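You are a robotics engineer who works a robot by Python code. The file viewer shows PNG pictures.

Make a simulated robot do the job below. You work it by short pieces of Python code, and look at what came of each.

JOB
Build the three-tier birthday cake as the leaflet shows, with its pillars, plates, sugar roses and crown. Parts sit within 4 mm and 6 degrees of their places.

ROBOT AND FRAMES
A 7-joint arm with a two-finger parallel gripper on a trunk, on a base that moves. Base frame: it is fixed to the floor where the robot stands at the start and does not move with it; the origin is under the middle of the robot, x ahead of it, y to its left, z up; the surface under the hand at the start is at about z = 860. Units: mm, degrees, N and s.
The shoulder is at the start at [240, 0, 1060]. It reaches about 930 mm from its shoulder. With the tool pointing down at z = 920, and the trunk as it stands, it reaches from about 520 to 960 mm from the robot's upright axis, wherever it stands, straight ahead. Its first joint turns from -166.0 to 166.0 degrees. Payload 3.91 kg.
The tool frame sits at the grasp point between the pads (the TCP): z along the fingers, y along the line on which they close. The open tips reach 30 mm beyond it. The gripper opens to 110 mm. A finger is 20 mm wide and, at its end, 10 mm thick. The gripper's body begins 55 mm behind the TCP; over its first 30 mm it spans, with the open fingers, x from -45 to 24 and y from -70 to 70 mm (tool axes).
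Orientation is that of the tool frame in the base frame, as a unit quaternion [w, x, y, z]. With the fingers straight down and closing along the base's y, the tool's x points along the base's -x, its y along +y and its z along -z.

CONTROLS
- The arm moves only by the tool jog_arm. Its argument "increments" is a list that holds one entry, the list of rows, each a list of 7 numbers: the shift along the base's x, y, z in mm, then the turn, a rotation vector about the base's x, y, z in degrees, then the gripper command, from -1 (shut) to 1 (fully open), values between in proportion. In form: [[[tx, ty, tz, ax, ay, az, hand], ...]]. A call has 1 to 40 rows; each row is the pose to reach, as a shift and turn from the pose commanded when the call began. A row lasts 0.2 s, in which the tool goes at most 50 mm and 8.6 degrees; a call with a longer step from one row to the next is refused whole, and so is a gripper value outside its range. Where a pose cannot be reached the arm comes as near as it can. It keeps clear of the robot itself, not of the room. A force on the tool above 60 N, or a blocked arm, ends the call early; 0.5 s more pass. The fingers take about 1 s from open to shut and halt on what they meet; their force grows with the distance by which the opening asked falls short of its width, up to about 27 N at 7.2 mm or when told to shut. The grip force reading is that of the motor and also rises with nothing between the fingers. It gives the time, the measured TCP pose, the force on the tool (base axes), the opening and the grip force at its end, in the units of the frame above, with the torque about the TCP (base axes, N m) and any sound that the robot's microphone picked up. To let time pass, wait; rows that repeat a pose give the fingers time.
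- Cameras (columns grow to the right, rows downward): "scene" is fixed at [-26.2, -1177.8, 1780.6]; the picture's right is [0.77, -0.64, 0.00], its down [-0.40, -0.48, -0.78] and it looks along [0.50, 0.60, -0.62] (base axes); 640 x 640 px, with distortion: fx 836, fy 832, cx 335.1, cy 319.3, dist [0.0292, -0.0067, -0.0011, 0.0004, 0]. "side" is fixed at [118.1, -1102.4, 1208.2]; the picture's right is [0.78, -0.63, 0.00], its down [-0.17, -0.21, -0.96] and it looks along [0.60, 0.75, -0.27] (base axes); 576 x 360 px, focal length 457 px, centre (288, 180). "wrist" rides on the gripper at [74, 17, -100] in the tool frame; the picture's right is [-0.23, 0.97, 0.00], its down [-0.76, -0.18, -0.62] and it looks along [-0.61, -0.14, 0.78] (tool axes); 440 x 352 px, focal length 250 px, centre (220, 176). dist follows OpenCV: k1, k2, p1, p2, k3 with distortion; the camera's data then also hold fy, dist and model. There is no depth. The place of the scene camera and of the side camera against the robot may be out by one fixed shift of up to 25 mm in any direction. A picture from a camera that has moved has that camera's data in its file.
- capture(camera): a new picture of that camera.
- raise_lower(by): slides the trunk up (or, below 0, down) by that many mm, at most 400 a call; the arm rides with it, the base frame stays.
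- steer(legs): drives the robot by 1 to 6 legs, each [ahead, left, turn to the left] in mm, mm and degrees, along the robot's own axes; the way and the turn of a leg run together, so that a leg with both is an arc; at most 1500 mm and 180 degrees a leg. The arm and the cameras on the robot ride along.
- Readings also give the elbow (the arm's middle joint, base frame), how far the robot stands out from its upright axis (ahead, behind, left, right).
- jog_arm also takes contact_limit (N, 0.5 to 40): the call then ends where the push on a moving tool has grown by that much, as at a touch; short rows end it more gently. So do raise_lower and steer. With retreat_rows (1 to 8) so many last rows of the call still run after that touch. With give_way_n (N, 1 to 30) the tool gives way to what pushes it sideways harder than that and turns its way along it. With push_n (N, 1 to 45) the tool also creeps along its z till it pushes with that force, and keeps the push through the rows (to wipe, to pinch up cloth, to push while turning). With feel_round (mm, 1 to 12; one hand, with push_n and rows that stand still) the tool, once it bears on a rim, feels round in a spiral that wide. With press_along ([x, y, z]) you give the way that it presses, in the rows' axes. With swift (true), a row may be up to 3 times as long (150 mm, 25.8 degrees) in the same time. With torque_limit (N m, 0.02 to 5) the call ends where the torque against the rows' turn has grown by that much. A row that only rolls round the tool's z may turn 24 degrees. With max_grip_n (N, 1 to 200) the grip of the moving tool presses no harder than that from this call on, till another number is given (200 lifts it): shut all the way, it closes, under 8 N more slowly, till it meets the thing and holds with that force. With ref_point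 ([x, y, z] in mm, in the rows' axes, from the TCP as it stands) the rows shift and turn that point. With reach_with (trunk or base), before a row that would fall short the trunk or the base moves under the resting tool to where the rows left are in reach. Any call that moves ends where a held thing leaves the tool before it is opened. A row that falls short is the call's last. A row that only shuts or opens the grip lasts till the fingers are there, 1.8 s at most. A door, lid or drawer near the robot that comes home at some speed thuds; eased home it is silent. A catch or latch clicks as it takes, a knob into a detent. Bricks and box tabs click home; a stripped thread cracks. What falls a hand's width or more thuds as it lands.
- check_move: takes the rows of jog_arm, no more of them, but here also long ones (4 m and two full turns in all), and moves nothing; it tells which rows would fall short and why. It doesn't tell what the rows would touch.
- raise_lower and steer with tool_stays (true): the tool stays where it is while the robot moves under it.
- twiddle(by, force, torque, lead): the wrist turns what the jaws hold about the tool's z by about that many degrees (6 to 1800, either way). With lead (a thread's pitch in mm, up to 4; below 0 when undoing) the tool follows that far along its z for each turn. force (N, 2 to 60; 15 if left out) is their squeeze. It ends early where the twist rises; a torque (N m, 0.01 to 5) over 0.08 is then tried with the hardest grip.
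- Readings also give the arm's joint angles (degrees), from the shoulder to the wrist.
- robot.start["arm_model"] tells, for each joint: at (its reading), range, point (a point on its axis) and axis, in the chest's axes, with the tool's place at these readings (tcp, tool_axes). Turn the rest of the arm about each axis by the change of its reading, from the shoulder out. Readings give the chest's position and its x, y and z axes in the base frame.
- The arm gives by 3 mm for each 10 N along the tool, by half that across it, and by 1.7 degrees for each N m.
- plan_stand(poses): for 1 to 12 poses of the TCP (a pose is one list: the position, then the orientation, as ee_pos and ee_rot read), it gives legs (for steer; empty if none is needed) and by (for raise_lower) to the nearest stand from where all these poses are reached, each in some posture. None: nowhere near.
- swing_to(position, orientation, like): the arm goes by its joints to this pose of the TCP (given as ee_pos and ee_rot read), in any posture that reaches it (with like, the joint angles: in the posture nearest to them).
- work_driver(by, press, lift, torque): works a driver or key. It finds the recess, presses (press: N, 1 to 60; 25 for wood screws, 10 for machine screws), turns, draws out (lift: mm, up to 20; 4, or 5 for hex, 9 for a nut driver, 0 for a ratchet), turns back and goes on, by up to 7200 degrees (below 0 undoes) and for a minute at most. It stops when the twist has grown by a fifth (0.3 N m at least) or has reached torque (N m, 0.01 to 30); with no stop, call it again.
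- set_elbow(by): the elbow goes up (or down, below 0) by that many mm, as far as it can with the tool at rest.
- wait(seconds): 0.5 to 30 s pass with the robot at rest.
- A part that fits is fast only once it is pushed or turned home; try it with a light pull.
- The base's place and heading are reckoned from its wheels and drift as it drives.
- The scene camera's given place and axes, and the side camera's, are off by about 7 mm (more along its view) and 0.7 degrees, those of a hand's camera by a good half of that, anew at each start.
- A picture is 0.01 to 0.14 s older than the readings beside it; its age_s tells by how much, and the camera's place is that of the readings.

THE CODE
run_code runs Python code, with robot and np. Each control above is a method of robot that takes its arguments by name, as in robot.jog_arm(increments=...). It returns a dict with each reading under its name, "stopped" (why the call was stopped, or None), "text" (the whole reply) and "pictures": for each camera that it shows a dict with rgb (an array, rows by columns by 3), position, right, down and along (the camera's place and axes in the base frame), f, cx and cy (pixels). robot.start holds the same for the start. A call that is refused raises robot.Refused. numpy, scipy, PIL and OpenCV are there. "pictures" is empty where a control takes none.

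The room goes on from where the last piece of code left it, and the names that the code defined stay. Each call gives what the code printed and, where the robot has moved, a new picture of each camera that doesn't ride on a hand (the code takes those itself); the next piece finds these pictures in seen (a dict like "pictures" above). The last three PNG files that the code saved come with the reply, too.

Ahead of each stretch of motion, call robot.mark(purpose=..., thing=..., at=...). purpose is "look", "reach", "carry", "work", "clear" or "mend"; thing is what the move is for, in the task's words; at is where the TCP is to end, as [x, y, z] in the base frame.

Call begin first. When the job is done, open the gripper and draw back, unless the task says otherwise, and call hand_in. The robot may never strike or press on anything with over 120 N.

Request:
begin()

```text
The code runs in /workdir/runs/start0.
clock: 0.0
ee_pos: [492.0, -123.4, 1179.7]
ee_rot: [0.0, 0.001, 1.0, 0.0]
wrist_force: [1.4, 0.1, 0.9]
wrist_torque: [0.02, 0.0, -0.01]
opening: 110.0
finger_force: 0.0
joint angles: [-40.7, 111.0, 44.4, 118.5, 45.9, 114.5, 83.3]
elbow: [505.2, 192.2, 1211.4]
trunk travel left (down, up): [-575.0, 107.0]
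robot x, y, heading: [-2.4, 1.7, 0.1]
stands out: [578.0, 340.0, 340.0, 340.0]
chest position: [140.4, -0.5, 1059.9]
chest axes: [[1.0, 0.0, 0.0], [0.0, 1.0, 0.0], [0.0, 0.0, 1.0]]
at 0 s; pictures: scene, side
```

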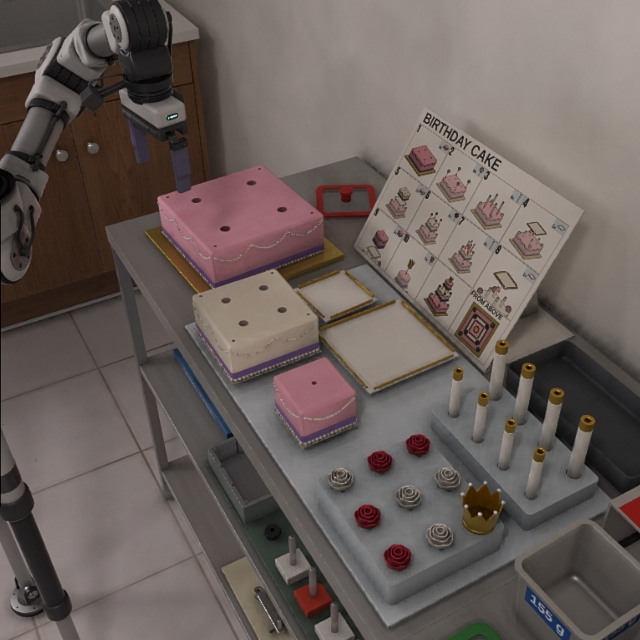

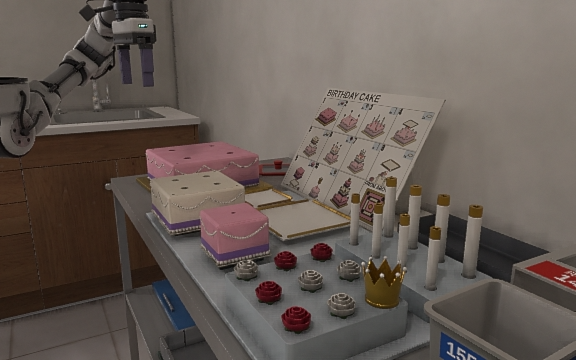

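```python
import numpy as np, cv2
from PIL import Image
print(robot.start.keys())
for k,v in robot.start['pictures'].items():
    print(k,{a:(b if a!='rgb' else b.shape) for a,b in v.items()})
print(robot.start['arm_model'])
print(robot.start['text'])
sc=robot.start['pictures']['scene']['rgb']
im=Image.fromarray(sc).crop((345,95,595,385)).resize((1250,1450),Image.LANCZOS); im.save('leaf.png')
w=robot.capture(camera='wrist')
print(w.keys())
W=w['pictures']['wrist']
print({a:(b if a!='rgb' else b.shape) for a,b in W.items()})
Image.fromarray(W['rgb']).resize((1320,1056),Image.LANCZOS).save('w.png')
```

```text
dict_keys(['stopped', 'text', 'clock', 'ee_pos', 'ee_rot', 'wrist_force', 'wrist_torque', 'opening', 'finger_force', 'joint angles', 'elbow', 'trunk travel left (down, up)', 'robot x, y, heading', 'stands out', 'chest position', 'chest axes', 'pictures', 'arm_model'])
scene {'position': array([  -26.2, -1177.8,  1780.6]), 'right': array([ 0.7705, -0.6374,  0.    ]), 'down': array([-0.3951, -0.4777, -0.7846]), 'along': array([ 0.5001,  0.6046, -0.6199]), 'f': 836.0, 'cx': 335.1, 'cy': 319.3, 'fy': 832.0, 'dist': array([ 0.0292, -0.0067, -0.0011,  0.0004,  0.    ]), 'model': 'radial', 'age_s': 0.054, 'rgb': (640, 640, 3)}
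wrist {'position': array([ 417.4, -107.2, 1279.9]), 'right': array([ 0.2267,  0.974 , -0.    ]), 'down': array([ 0.7612, -0.1772,  0.6239]), 'along': array([ 0.6076, -0.1414, -0.7816]), 'f': 250.5, 'cx': 220.0, 'cy': 176.0, 'age_s': 0.039, 'rgb': (352, 440, 3)}
side {'position': array([  118.1, -1102.4,  1208.2]), 'right': array([ 0.7788, -0.6272,  0.    ]), 'down': array([-0.1689, -0.2097, -0.9631]), 'along': array([ 0.6041,  0.7501, -0.2692]), 'f': 457.1, 'cx': 288.0, 'cy': 180.0, 'age_s': 0.04, 'rgb': (360, 576, 3)}
{'at': [-40.71, 111.04, 44.45, 118.47, 45.93, 114.47, 83.31], 'range': [[-164.0, 164.0], [-66.0, 124.0], [-147.0, 147.0], [2.0, 147.0], [-164.0, 164.0], [-115.0, 115.0], [-172.0, 172.0]], 'point': [[100.0, 0.0, 100.0], [100.0, 0.0, 0.0], [176.4, 65.8, 38.8], [364.0, 194.5, 152.7], [378.0, 97.6, 222.8], [352.0, -123.7, 324.3], [352.0, -123.7, 254.3]], 'axis': [[0.0, 0.0, -1.0], [0.6523, -0.758, 0.0], [0.7075, 0.6088, 0.359], [0.6562, -0.3772, -0.6536], [-0.1064, -0.9037, 0.4147], [0.9931, -0.1168, 0.0003], [0.0002, -0.0005, -1.0]], 'slides': [False, False, False, False, False, False, False], 'tcp': [352.0, -123.8, 119.3], 'tool_axes': [[-1.0, 0.0004, -0.0002], [0.0004, 1.0, -0.0005], [0.0002, -0.0005, -1.0]]}
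clock: 0.0
ee_pos: [492.0, -123.4, 1179.7]
ee_rot: [0.0, 0.001, 1.0, 0.0]
wrist_force: [1.4, 0.1, 0.9]
wrist_torque: [0.02, 0.0, -0.01]
opening: 110.0
finger_force: 0.0
joint angles: [-40.7, 111.0, 44.4, 118.5, 45.9, 114.5, 83.3]
elbow: [505.2, 192.2, 1211.4]
trunk travel left (down, up): [-575.0, 107.0]
robot x, y, heading: [-2.4, 1.7, 0.1]
stands out: [578.0, 340.0, 340.0, 340.0]
chest position: [140.4, -0.5, 1059.9]
chest axes: [[1.0, 0.0, 0.0], [0.0, 1.0, 0.0], [0.0, 0.0, 1.0]]
dict_keys(['stopped', 'text', 'taken', 'pictures'])
{'position': array([ 417.4, -107.2, 1279.9]), 'right': array([ 0.2267,  0.974 , -0.    ]), 'down': array([ 0.7612, -0.1772,  0.6239]), 'along': array([ 0.6076, -0.1414, -0.7816]), 'f': 250.5, 'cx': 220.0, 'cy': 176.0, 'age_s': 0.039, 'rgb': (352, 440, 3)}
at 0 s; pictures: leaf.png, w.png
```

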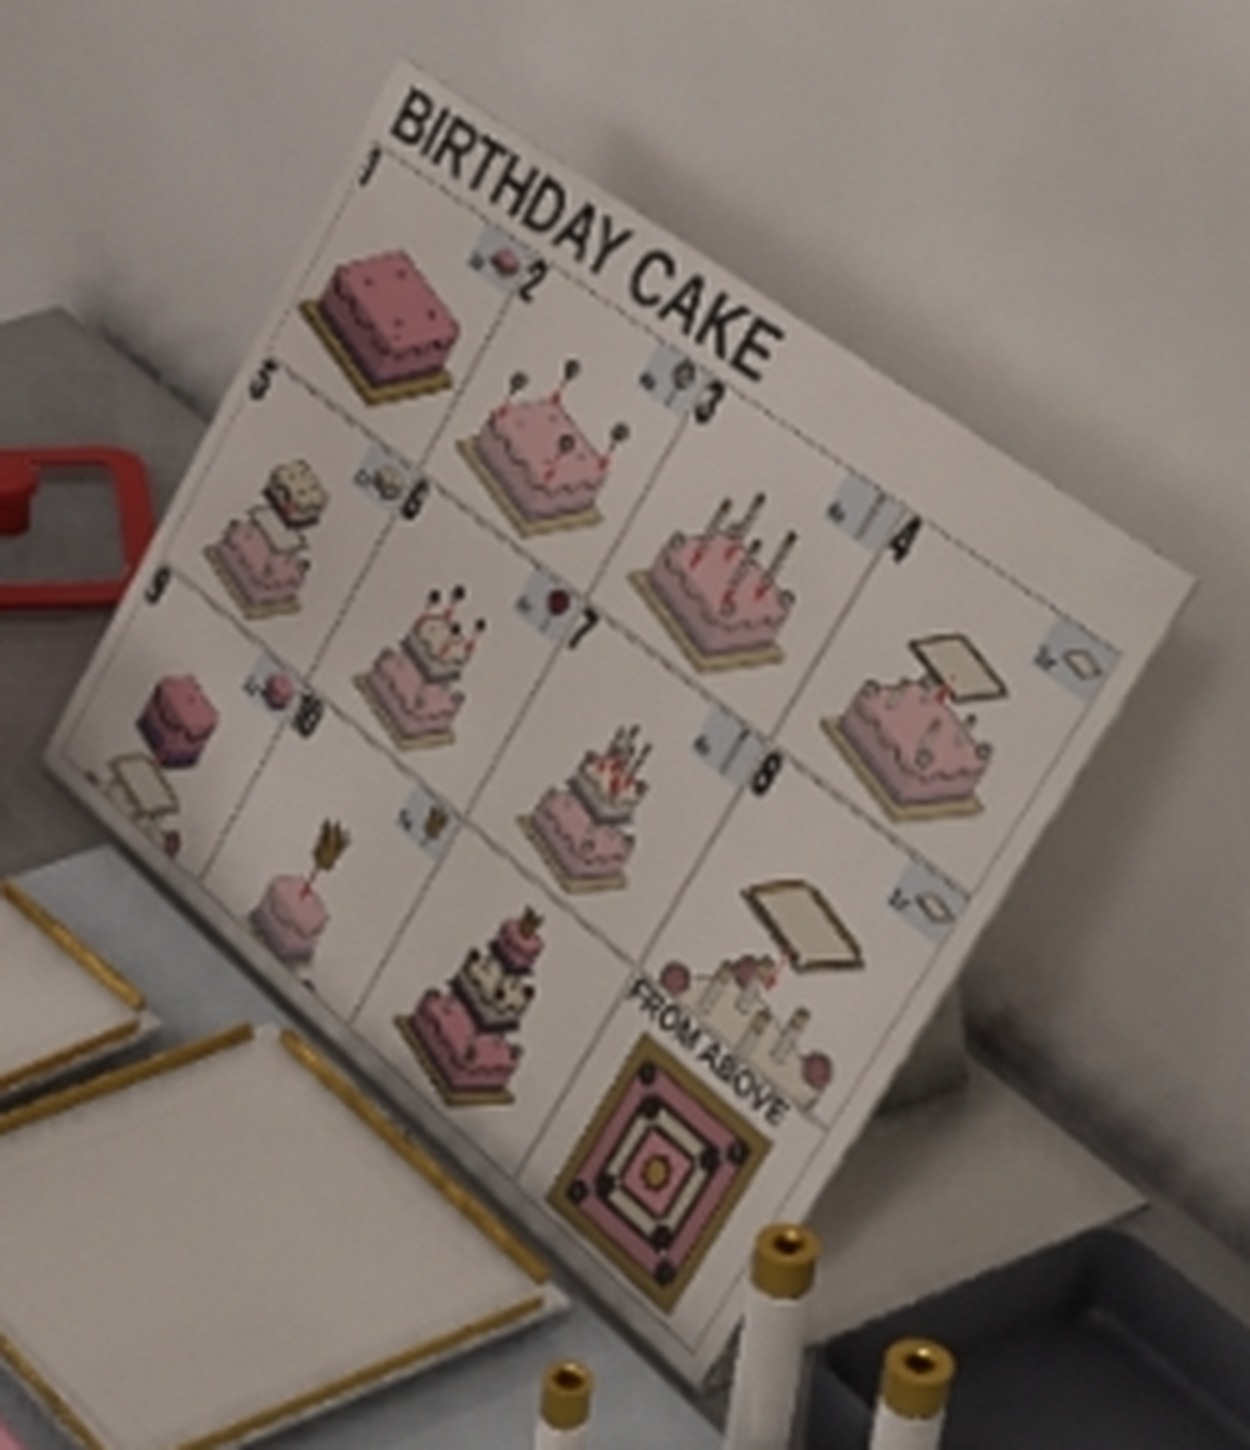

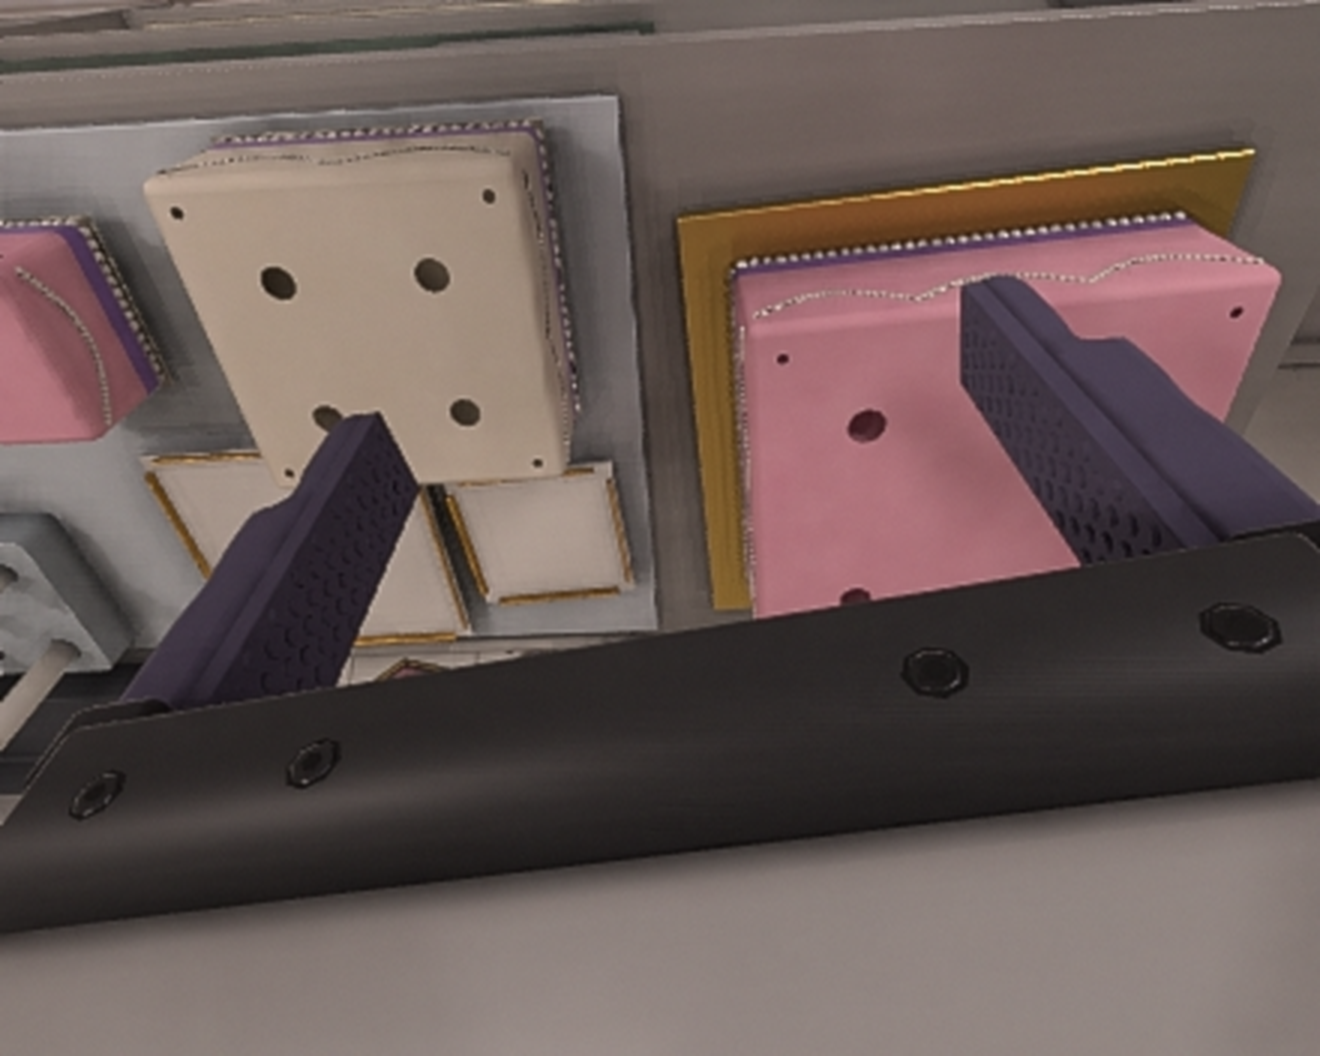

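```python
S0=robot.start['pictures']['scene']; D0=robot.start['pictures']['side']; W0=robot.start['pictures']['wrist']
def crop(p,box,s,name,grid=False):
    rgb=p['rgb'] if isinstance(p,dict) else p
    x0,y0,x1,y1=box
    im=Image.fromarray(rgb).crop(box).resize(((x1-x0)*s,(y1-y0)*s),Image.BICUBIC)
    a=np.array(im)
    if grid:
        st=grid
        for x in range((x0//st+1)*st,x1,st):
            X=int((x-x0+0.5)*s); cv2.line(a,(X,0),(X,8),(255,255,0),1); cv2.putText(a,str(x),(X-12,20),0,0.4,(255,255,0),1)
        for y in range((y0//st+1)*st,y1,st):
            Y=int((y-y0+0.5)*s); cv2.line(a,(0,Y),(8,Y),(255,255,0),1); cv2.putText(a,str(y),(10,Y+4),0,0.4,(255,255,0),1)
    Image.fromarray(a).save(name); return a
crop(S0,(300,320,620,630),4,'a.png',20)
crop(S0,(130,150,470,460),4,'b.png',20)
crop(D0,(130,80,530,360),4,'c.png',20)
```

```text
at 0 s; pictures: a.png, b.png, c.png
```

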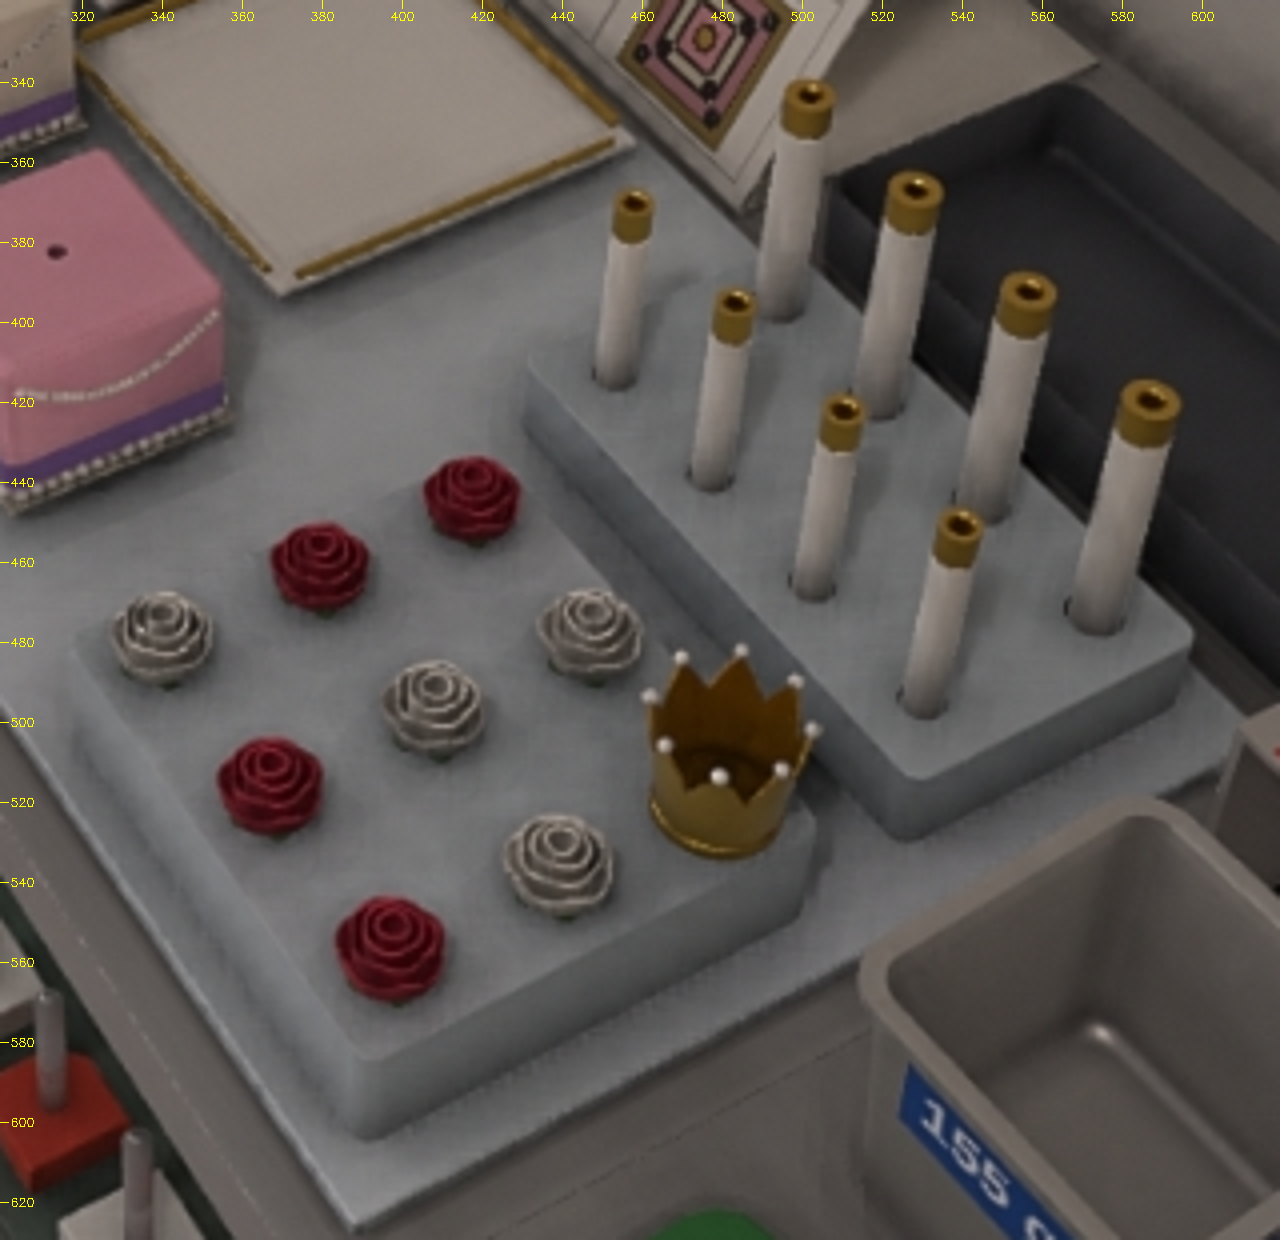

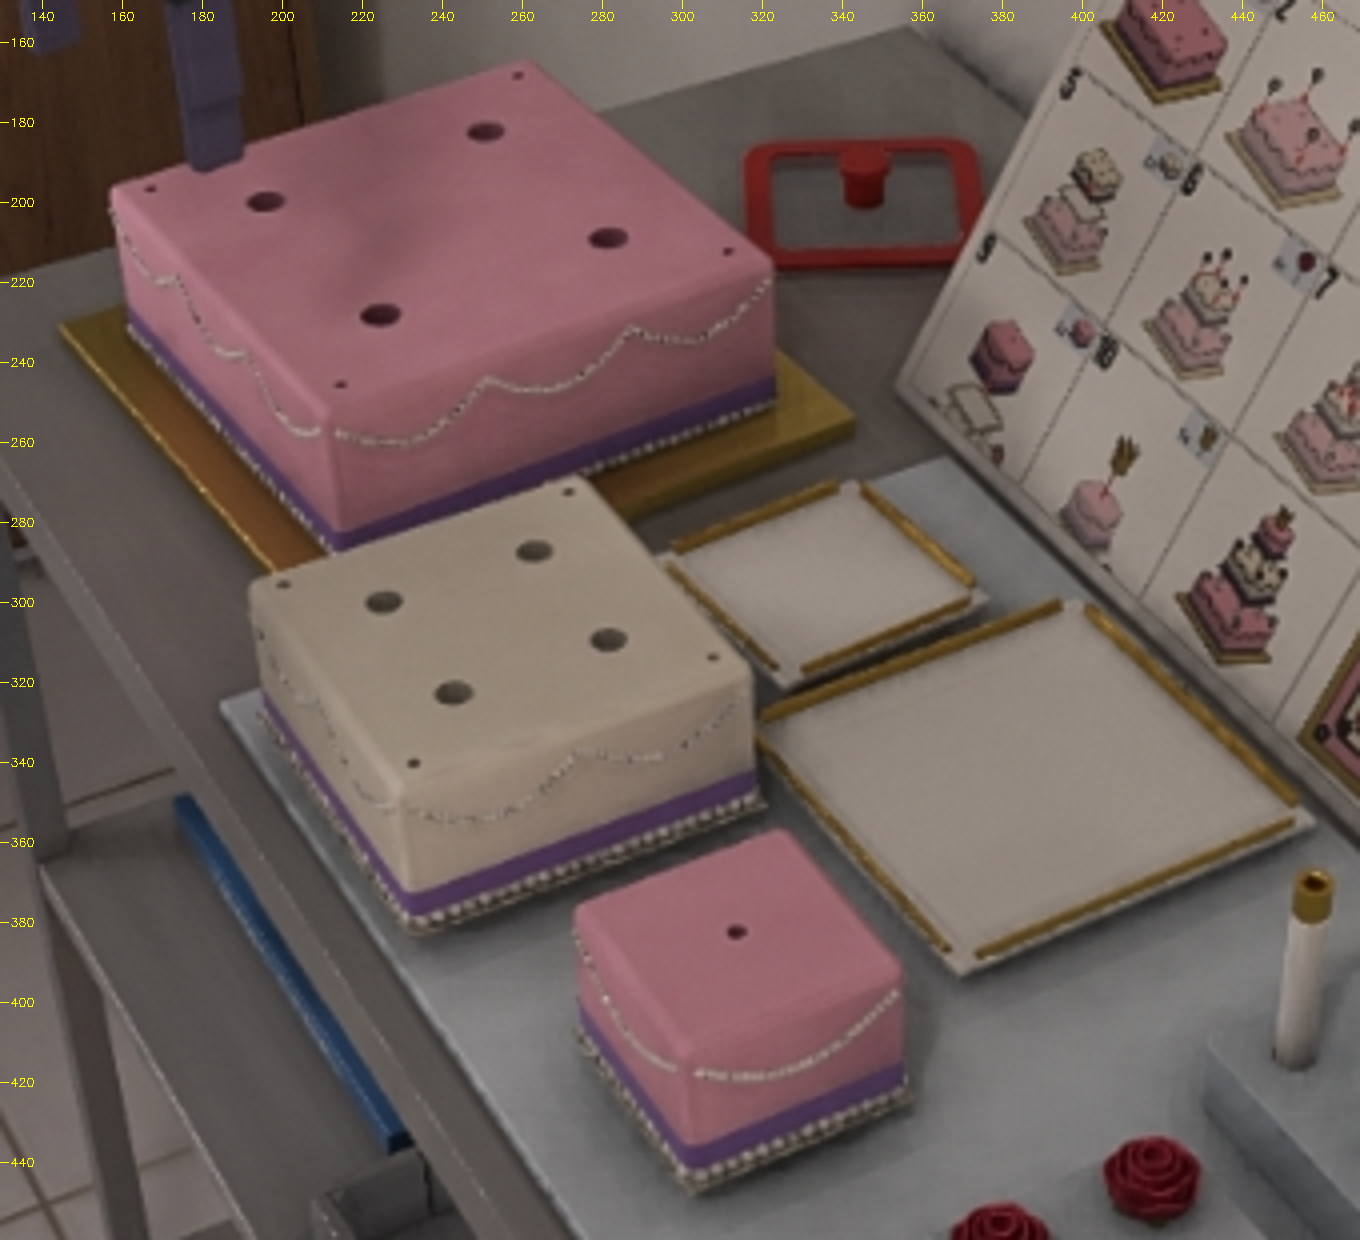

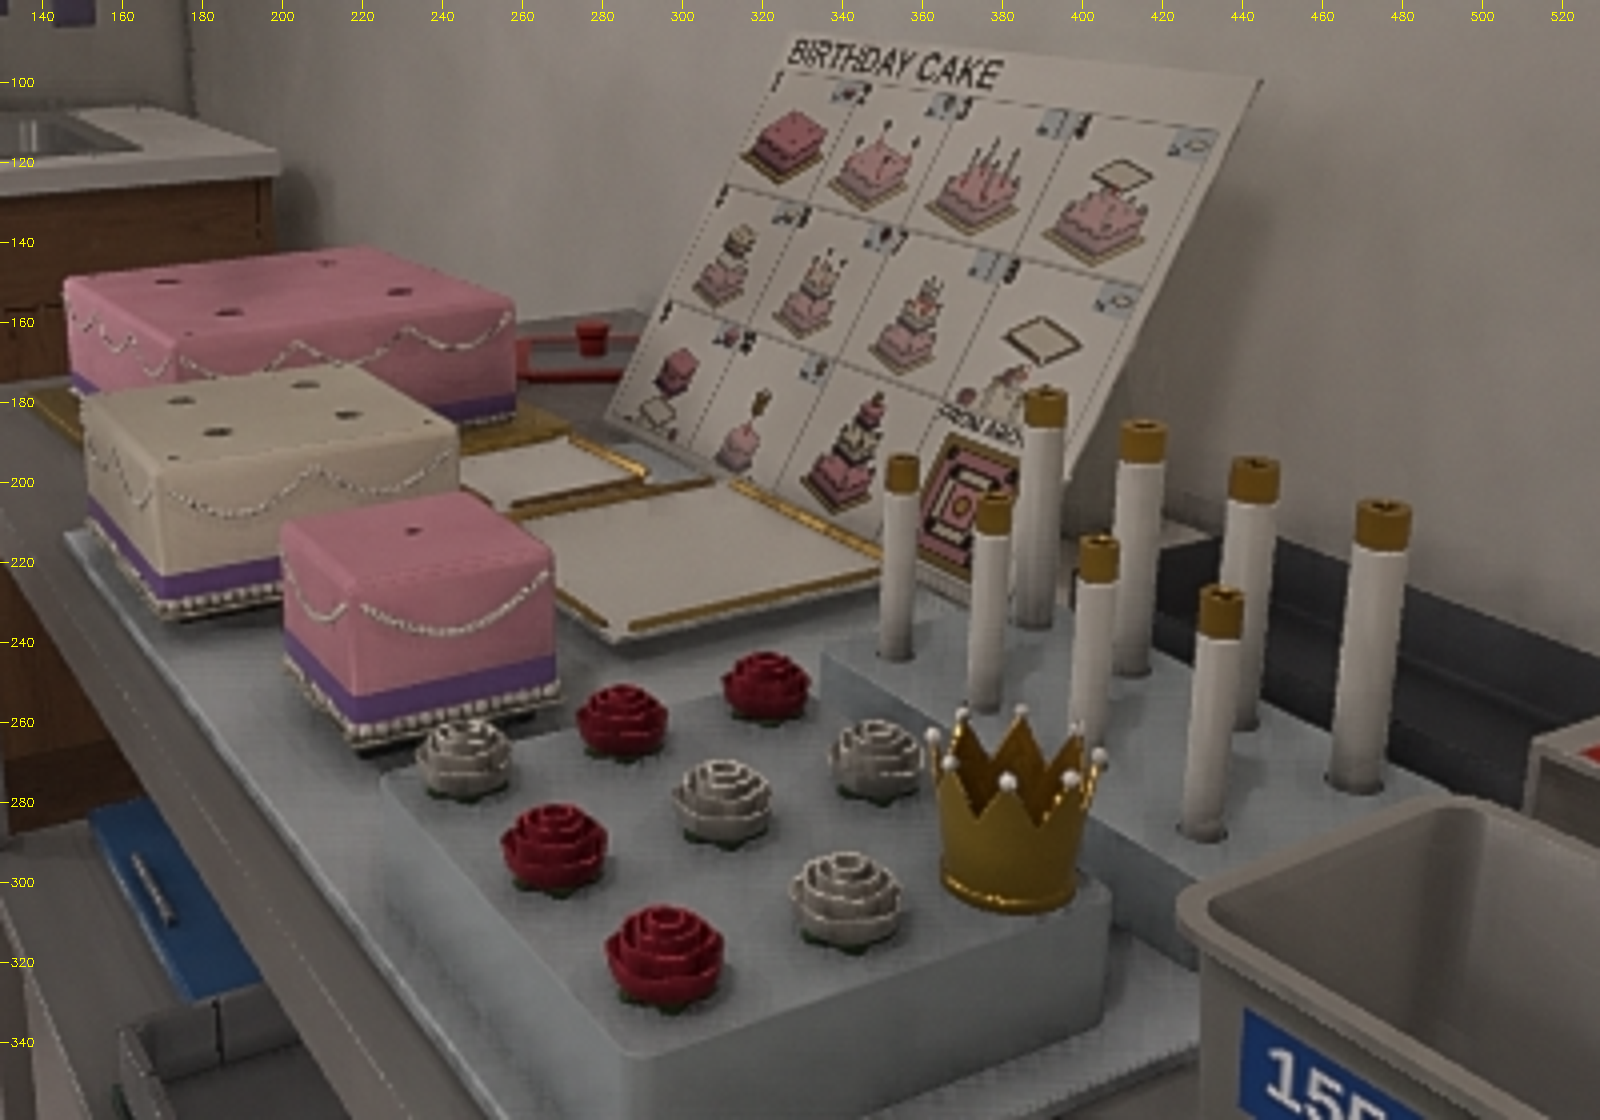

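```python
from scipy.spatial.transform import Rotation as Rot
from scipy.optimize import least_squares
def camR(p): 
    R=np.array([p['right'],p['down'],p['along']],float)
    u,s,vt=np.linalg.svd(R); return u@vt
def K(p): return np.array([[p['f'],0,p['cx']],[0,p.get('fy',p['f']),p['cy']],[0,0,1.]])
def proj(p,X):
    X=np.atleast_2d(np.array(X,float)); c=(X-p['position'])@camR(p).T
    d=np.array(p.get('dist',np.zeros(5)),float)
    uv,_=cv2.projectPoints(c.reshape(-1,1,3),np.zeros(3),np.zeros(3),K(p),d)
    return uv.reshape(-1,2)
def ray(p,uv):
    d=np.array(p.get('dist',np.zeros(5)),float)
    n=cv2.undistortPoints(np.array(uv,float).reshape(-1,1,2),K(p),d).reshape(-1,2)
    r=np.c_[n,np.ones(len(n))]@camR(p); return r/np.linalg.norm(r,axis=1)[:,None]
def onz(p,uv,z):
    r=ray(p,uv); t=(z-p['position'][2])/r[:,2]; return p['position']+r*t[:,None]
def tri(obs):
    A=np.zeros((3,3));b=np.zeros(3)
    for p,uv in obs:
        r=ray(p,uv)[0]; M=np.eye(3)-np.outer(r,r); A+=M; b+=M@p['position']
    X=np.linalg.solve(A,b)
    return X,[np.round(proj(p,X)[0]-np.array(uv),1) for p,uv in obs]
def avgcap(cam,n=8):
    ps=[robot.capture(camera=cam)['pictures'][cam] for i in range(n)]
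    p=dict(ps[-1]); p['rgb']=np.mean([q['rgb'].astype(float) for q in ps],0).round().astype(np.uint8); return p
S1=avgcap('scene'); D1=avgcap('side'); W1=avgcap('wrist')
print(np.abs(S1['rgb'].astype(int)-S0['rgb']).mean(),np.abs(W1['rgb'].astype(int)-W0['rgb']).mean())
def blob(p,uv,r=6,dark=True):
    g=p['rgb'].astype(float).mean(2) if isinstance(p,dict) else p
    x,y=int(round(uv[0])),int(round(uv[1]))
    for it in range(2):
        s=g[y-r:y+r+1,x-r:x+r+1]
        bg=np.median(np.r_[s[0],s[-1],s[:,0],s[:,-1]])
        w=(bg-s) if dark else (s-bg)
        w=np.clip(w/w.max(),0,1); w=np.clip((w-0.15)/0.35,0,1)
        yy,xx=np.mgrid[y-r:y+r+1,x-r:x+r+1]
        c=np.array([(w*xx).sum(),(w*yy).sum()])/w.sum(); x,y=int(round(c[0])),int(round(c[1]))
    return c
# features: name: scene, side, wrist
F={'B_nl':((167,196.5),None,(412,104)),
'B_nr':((214.5,245.5),(176.5,162.5),(260.5,119.3)),
'B_fr':((311.5,212),None,None),
'B_fl':((259,168),(211,145),None),
'BP_nl':((196,199.7),(171,149.5),None),
'BP_nr':((224.5,228),(186.5,157.5),(288.5,141.5)),
'BP_fr':((281.5,209),(229,152),None),
'BP_fl':((251,182),None,None),
'M_nl':((200.5,295.5),None,(162.5,65)),
'M_nr':((233,340),(172.5,193.5),(58.7,70.7)),
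'M_fr':((307.5,313.5),None,(96,157.3)),
'M_fl':((271.5,272.5),None,(178.7,154)),
'MP_nl':((225.5,300),(174,179.5),(143.7,91)),
'MP_nr':((243,322.5),(183.5,187),(92,94)),
'MP_fr':((281.7,309.3),(216,183),None),
'MP_fl':((263,287),(205.5,175.3),(154.7,137)),
'T':((313.7,382.3),(232.7,212),None)}
OBS={}
for k,v in F.items():
    o=[]
    for p,uv in zip((S1,D1,W1),v):
        if uv is None: continue
        big='P' in k
        r=(7 if big else 3) if p is not D1 else (4 if big else 2)
        if p is W1 and big: r=9
        c=blob(p,uv,r); o.append((p,c))
    OBS[k]=o
    if len(o)>1: X,e=tri(o); print(k,X.round(1),e,[c.round(1) for p,c in o])
crop(S1,(345,95,595,385),5,'leaf.png')
crop(W1,(0,0,440,240),4,'w.png',20)
```

```text
0.614365234375 3.983662620523416
B_nl [600.3  92.9 986.8] [array([-4.8,  3. ]), array([-1.9,  8.8])] [array([165.7, 193.5]), array([411.7, 103.7])]
B_nr [592.2 -84.9 953.4] [array([-3.8,  7.7]), array([ 1.5, -3.3]), array([2.3, 4.6])] [array([214.7, 245.6]), array([176.6, 163.7]), array([260.5, 119.2])]
B_fl [847.  163.2 926.2] [array([-9.5,  3.2]), array([ 6.4, -1.8])] [array([258.9, 168.3]), array([211. , 145.3])]
BP_nl [662.6  88.9 955.3] [array([-3.7,  1.3]), array([ 2.6, -0.7])] [array([196., 200.]), array([170.9, 145.9])]
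BP_nr [638.4 -48.1 954. ] [array([-3.4,  7.2]), array([ 1.2, -2.6]), array([2.3, 4.5])] [array([224.6, 228.3]), array([187. , 157.6]), array([288.6, 141.5])]
BP_fr [789.  -17.4 936.7] [array([-3.7,  0.9]), array([ 2.6, -0.5])] [array([281.6, 209.1]), array([229.5, 152.5])]
M_nl [ 490.9 -194.8  968.7] [array([-5.3,  2.5]), array([0.2, 8.6])] [array([199.7, 294.1]), array([162.5,  65. ])]
M_nr [ 468.9 -323.   956.5] [array([-5. ,  6.7]), array([ 0.9, -3.6]), array([3.4, 6.5])] [array([233. , 340.4]), array([173., 194.]), array([58.5, 70.5])]
M_fr [ 596.5 -346.   963. ] [array([-4.6,  4.4]), array([0.8, 6.5])] [array([307.9, 313.7]), array([ 95.9, 157.2])]
M_fl [ 618.9 -217.5  967.7] [array([-5. ,  4.8]), array([0.7, 7.7])] [array([271.7, 269.7]), array([178.8, 154. ])]
MP_nl [ 517.1 -231.   956.3] [array([-4.5,  6.8]), array([ 0.9, -3.2]), array([2.3, 5.9])] [array([225.5, 300.1]), array([175.1, 179.6]), array([143.5,  91.3])]
MP_nr [ 504.8 -297.9  956.7] [array([-4.8,  6.8]), array([ 1.1, -3.4]), array([2.7, 5.7])] [array([243. , 322.9]), array([184.1, 187.5]), array([92.3, 94. ])]
MP_fr [ 593.3 -280.3  940.2] [array([-4.2,  1.2]), array([ 3.3, -0.8])] [array([281.6, 309.5]), array([216.5, 183.4])]
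MP_fl [ 582.8 -242.7  960.2] [array([-4.9,  5.5]), array([ 1.2, -1.7]), array([1.4, 5.4])] [array([263.1, 287.4]), array([205.1, 172.5]), array([154.6, 137.1])]
T [ 526.6 -449.8  936.6] [array([-4.4,  1.2]), array([ 3.7, -0.9])] [array([313.8, 382.5]), array([232.7, 212.4])]
at 0 s; pictures: leaf.png, w.png
```

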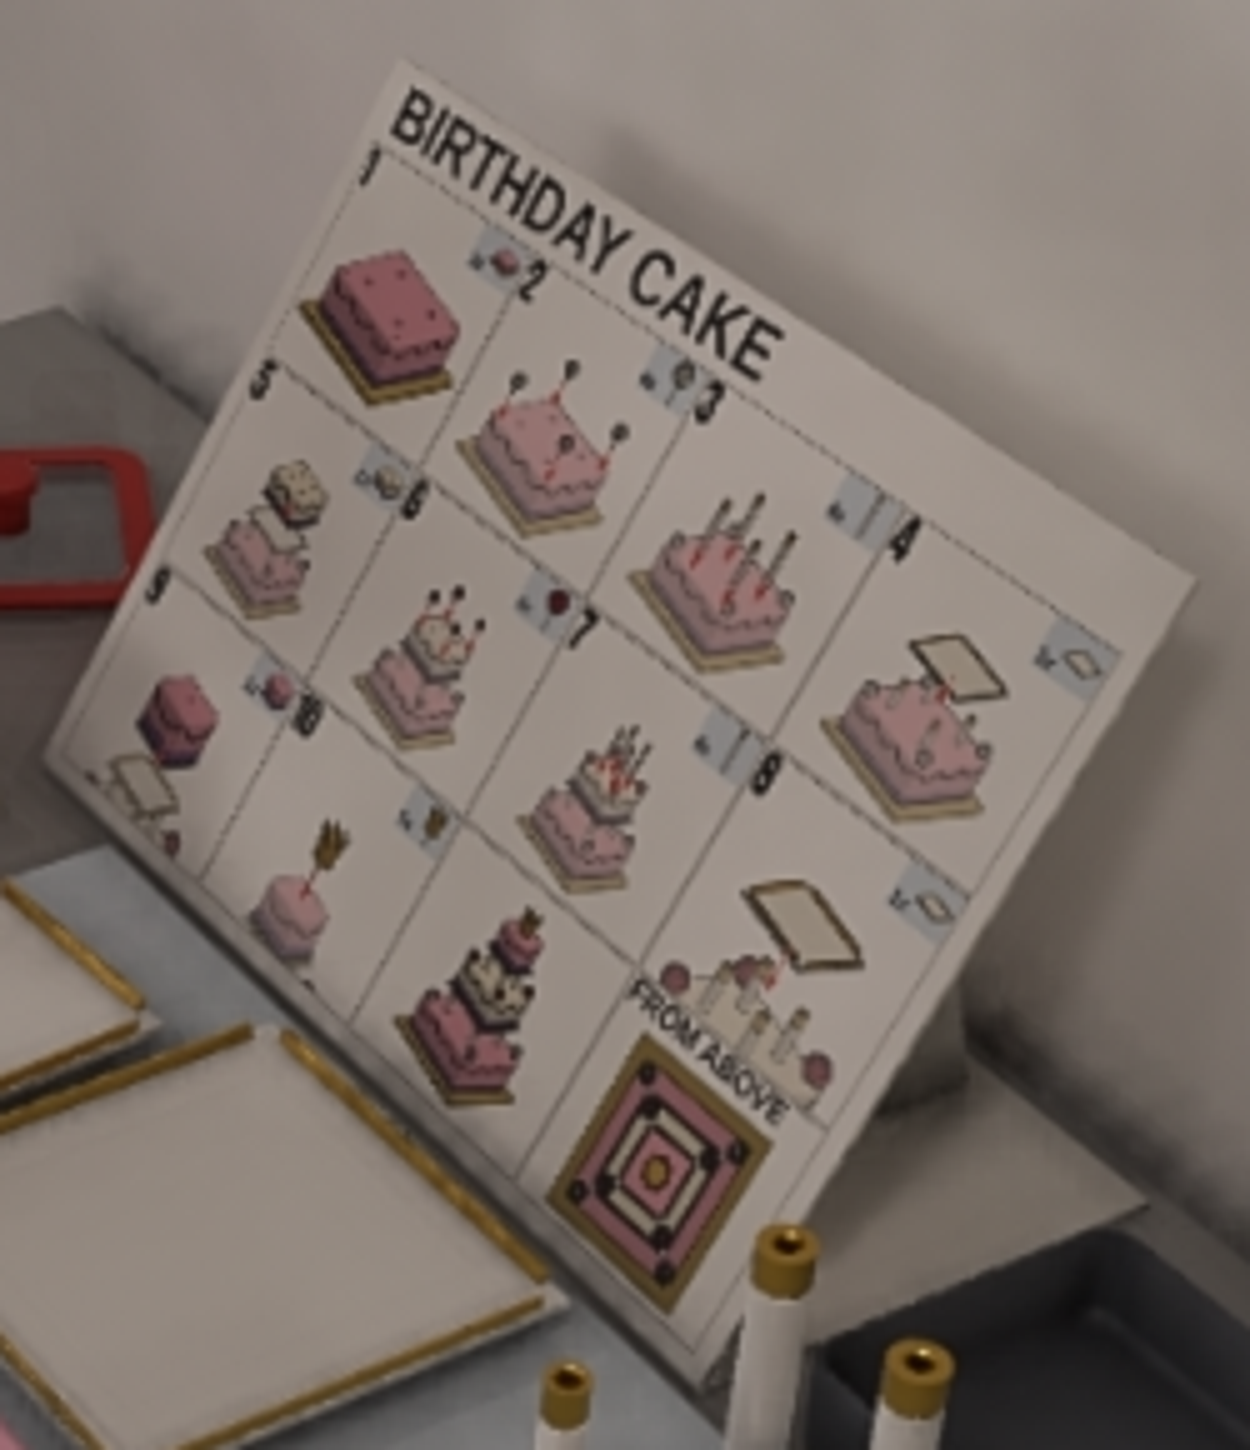

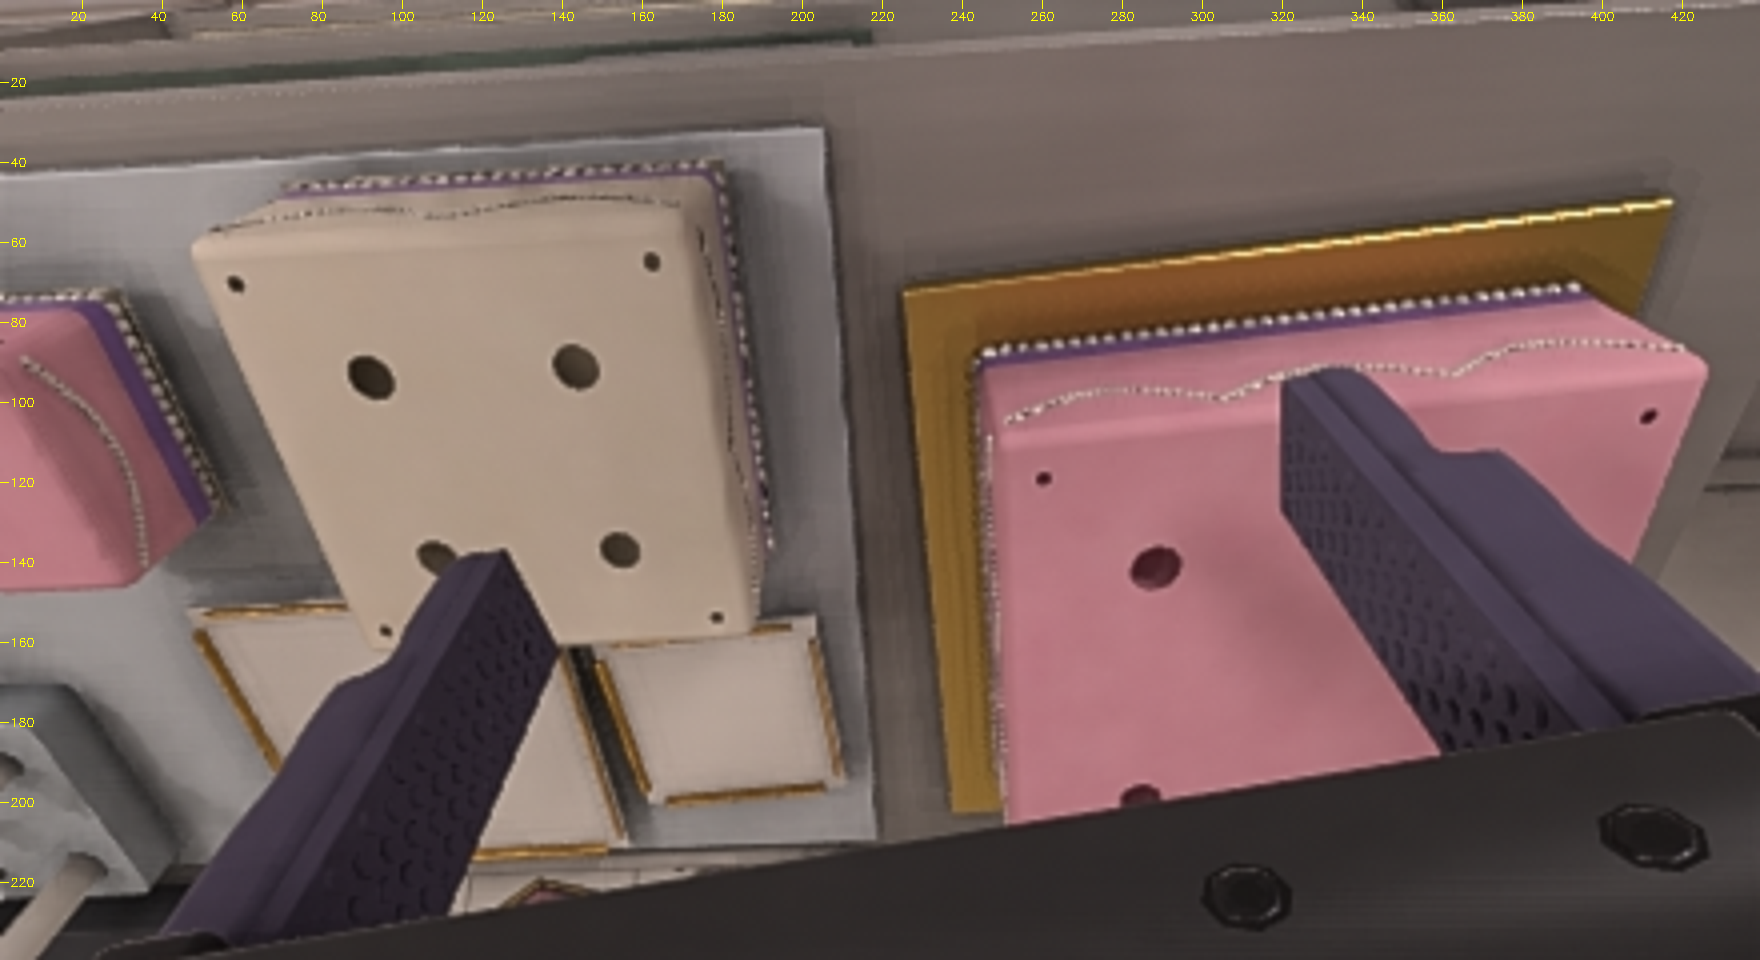

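```python
def avgcapf(cam,n=16):
    ps=[robot.capture(camera=cam)['pictures'][cam] for i in range(n)]
    p=dict(ps[-1]); p['f32']=np.mean([q['rgb'].astype(float) for q in ps],0); p['rgb']=p['f32'].round().astype(np.uint8); return p
def gam(p,g=0.6,gain=1.2):
    a=p['f32'] if 'f32' in p else p['rgb'].astype(float)
    return np.clip(255*(a/255*gain)**g,0,255).astype(np.uint8)
D1=avgcapf('side'); S1=avgcapf('scene')
crop(gam(D1),(135,165,365,285),7,'a.png',10)
crop(gam(S1),(180,260,470,460),6,'b.png',10)
# rectify leaflet
src=np.float32([[345+403/5,95+60/5],[345+1195/5,95+577/5],[345+700/5,95+1385/5],[345+45/5,95+755/5]])-0.5
dst=np.float32([[0,0],[1600,0],[1600,1300],[0,1300]])
H=cv2.getPerspectiveTransform(src,dst)
Image.fromarray(cv2.warpPerspective(gam(S1,0.9,1.4),H,(1600,1300),flags=cv2.INTER_CUBIC)).save('leaf.png')
```

```text
at 0 s; pictures: a.png, b.png, leaf.png
```

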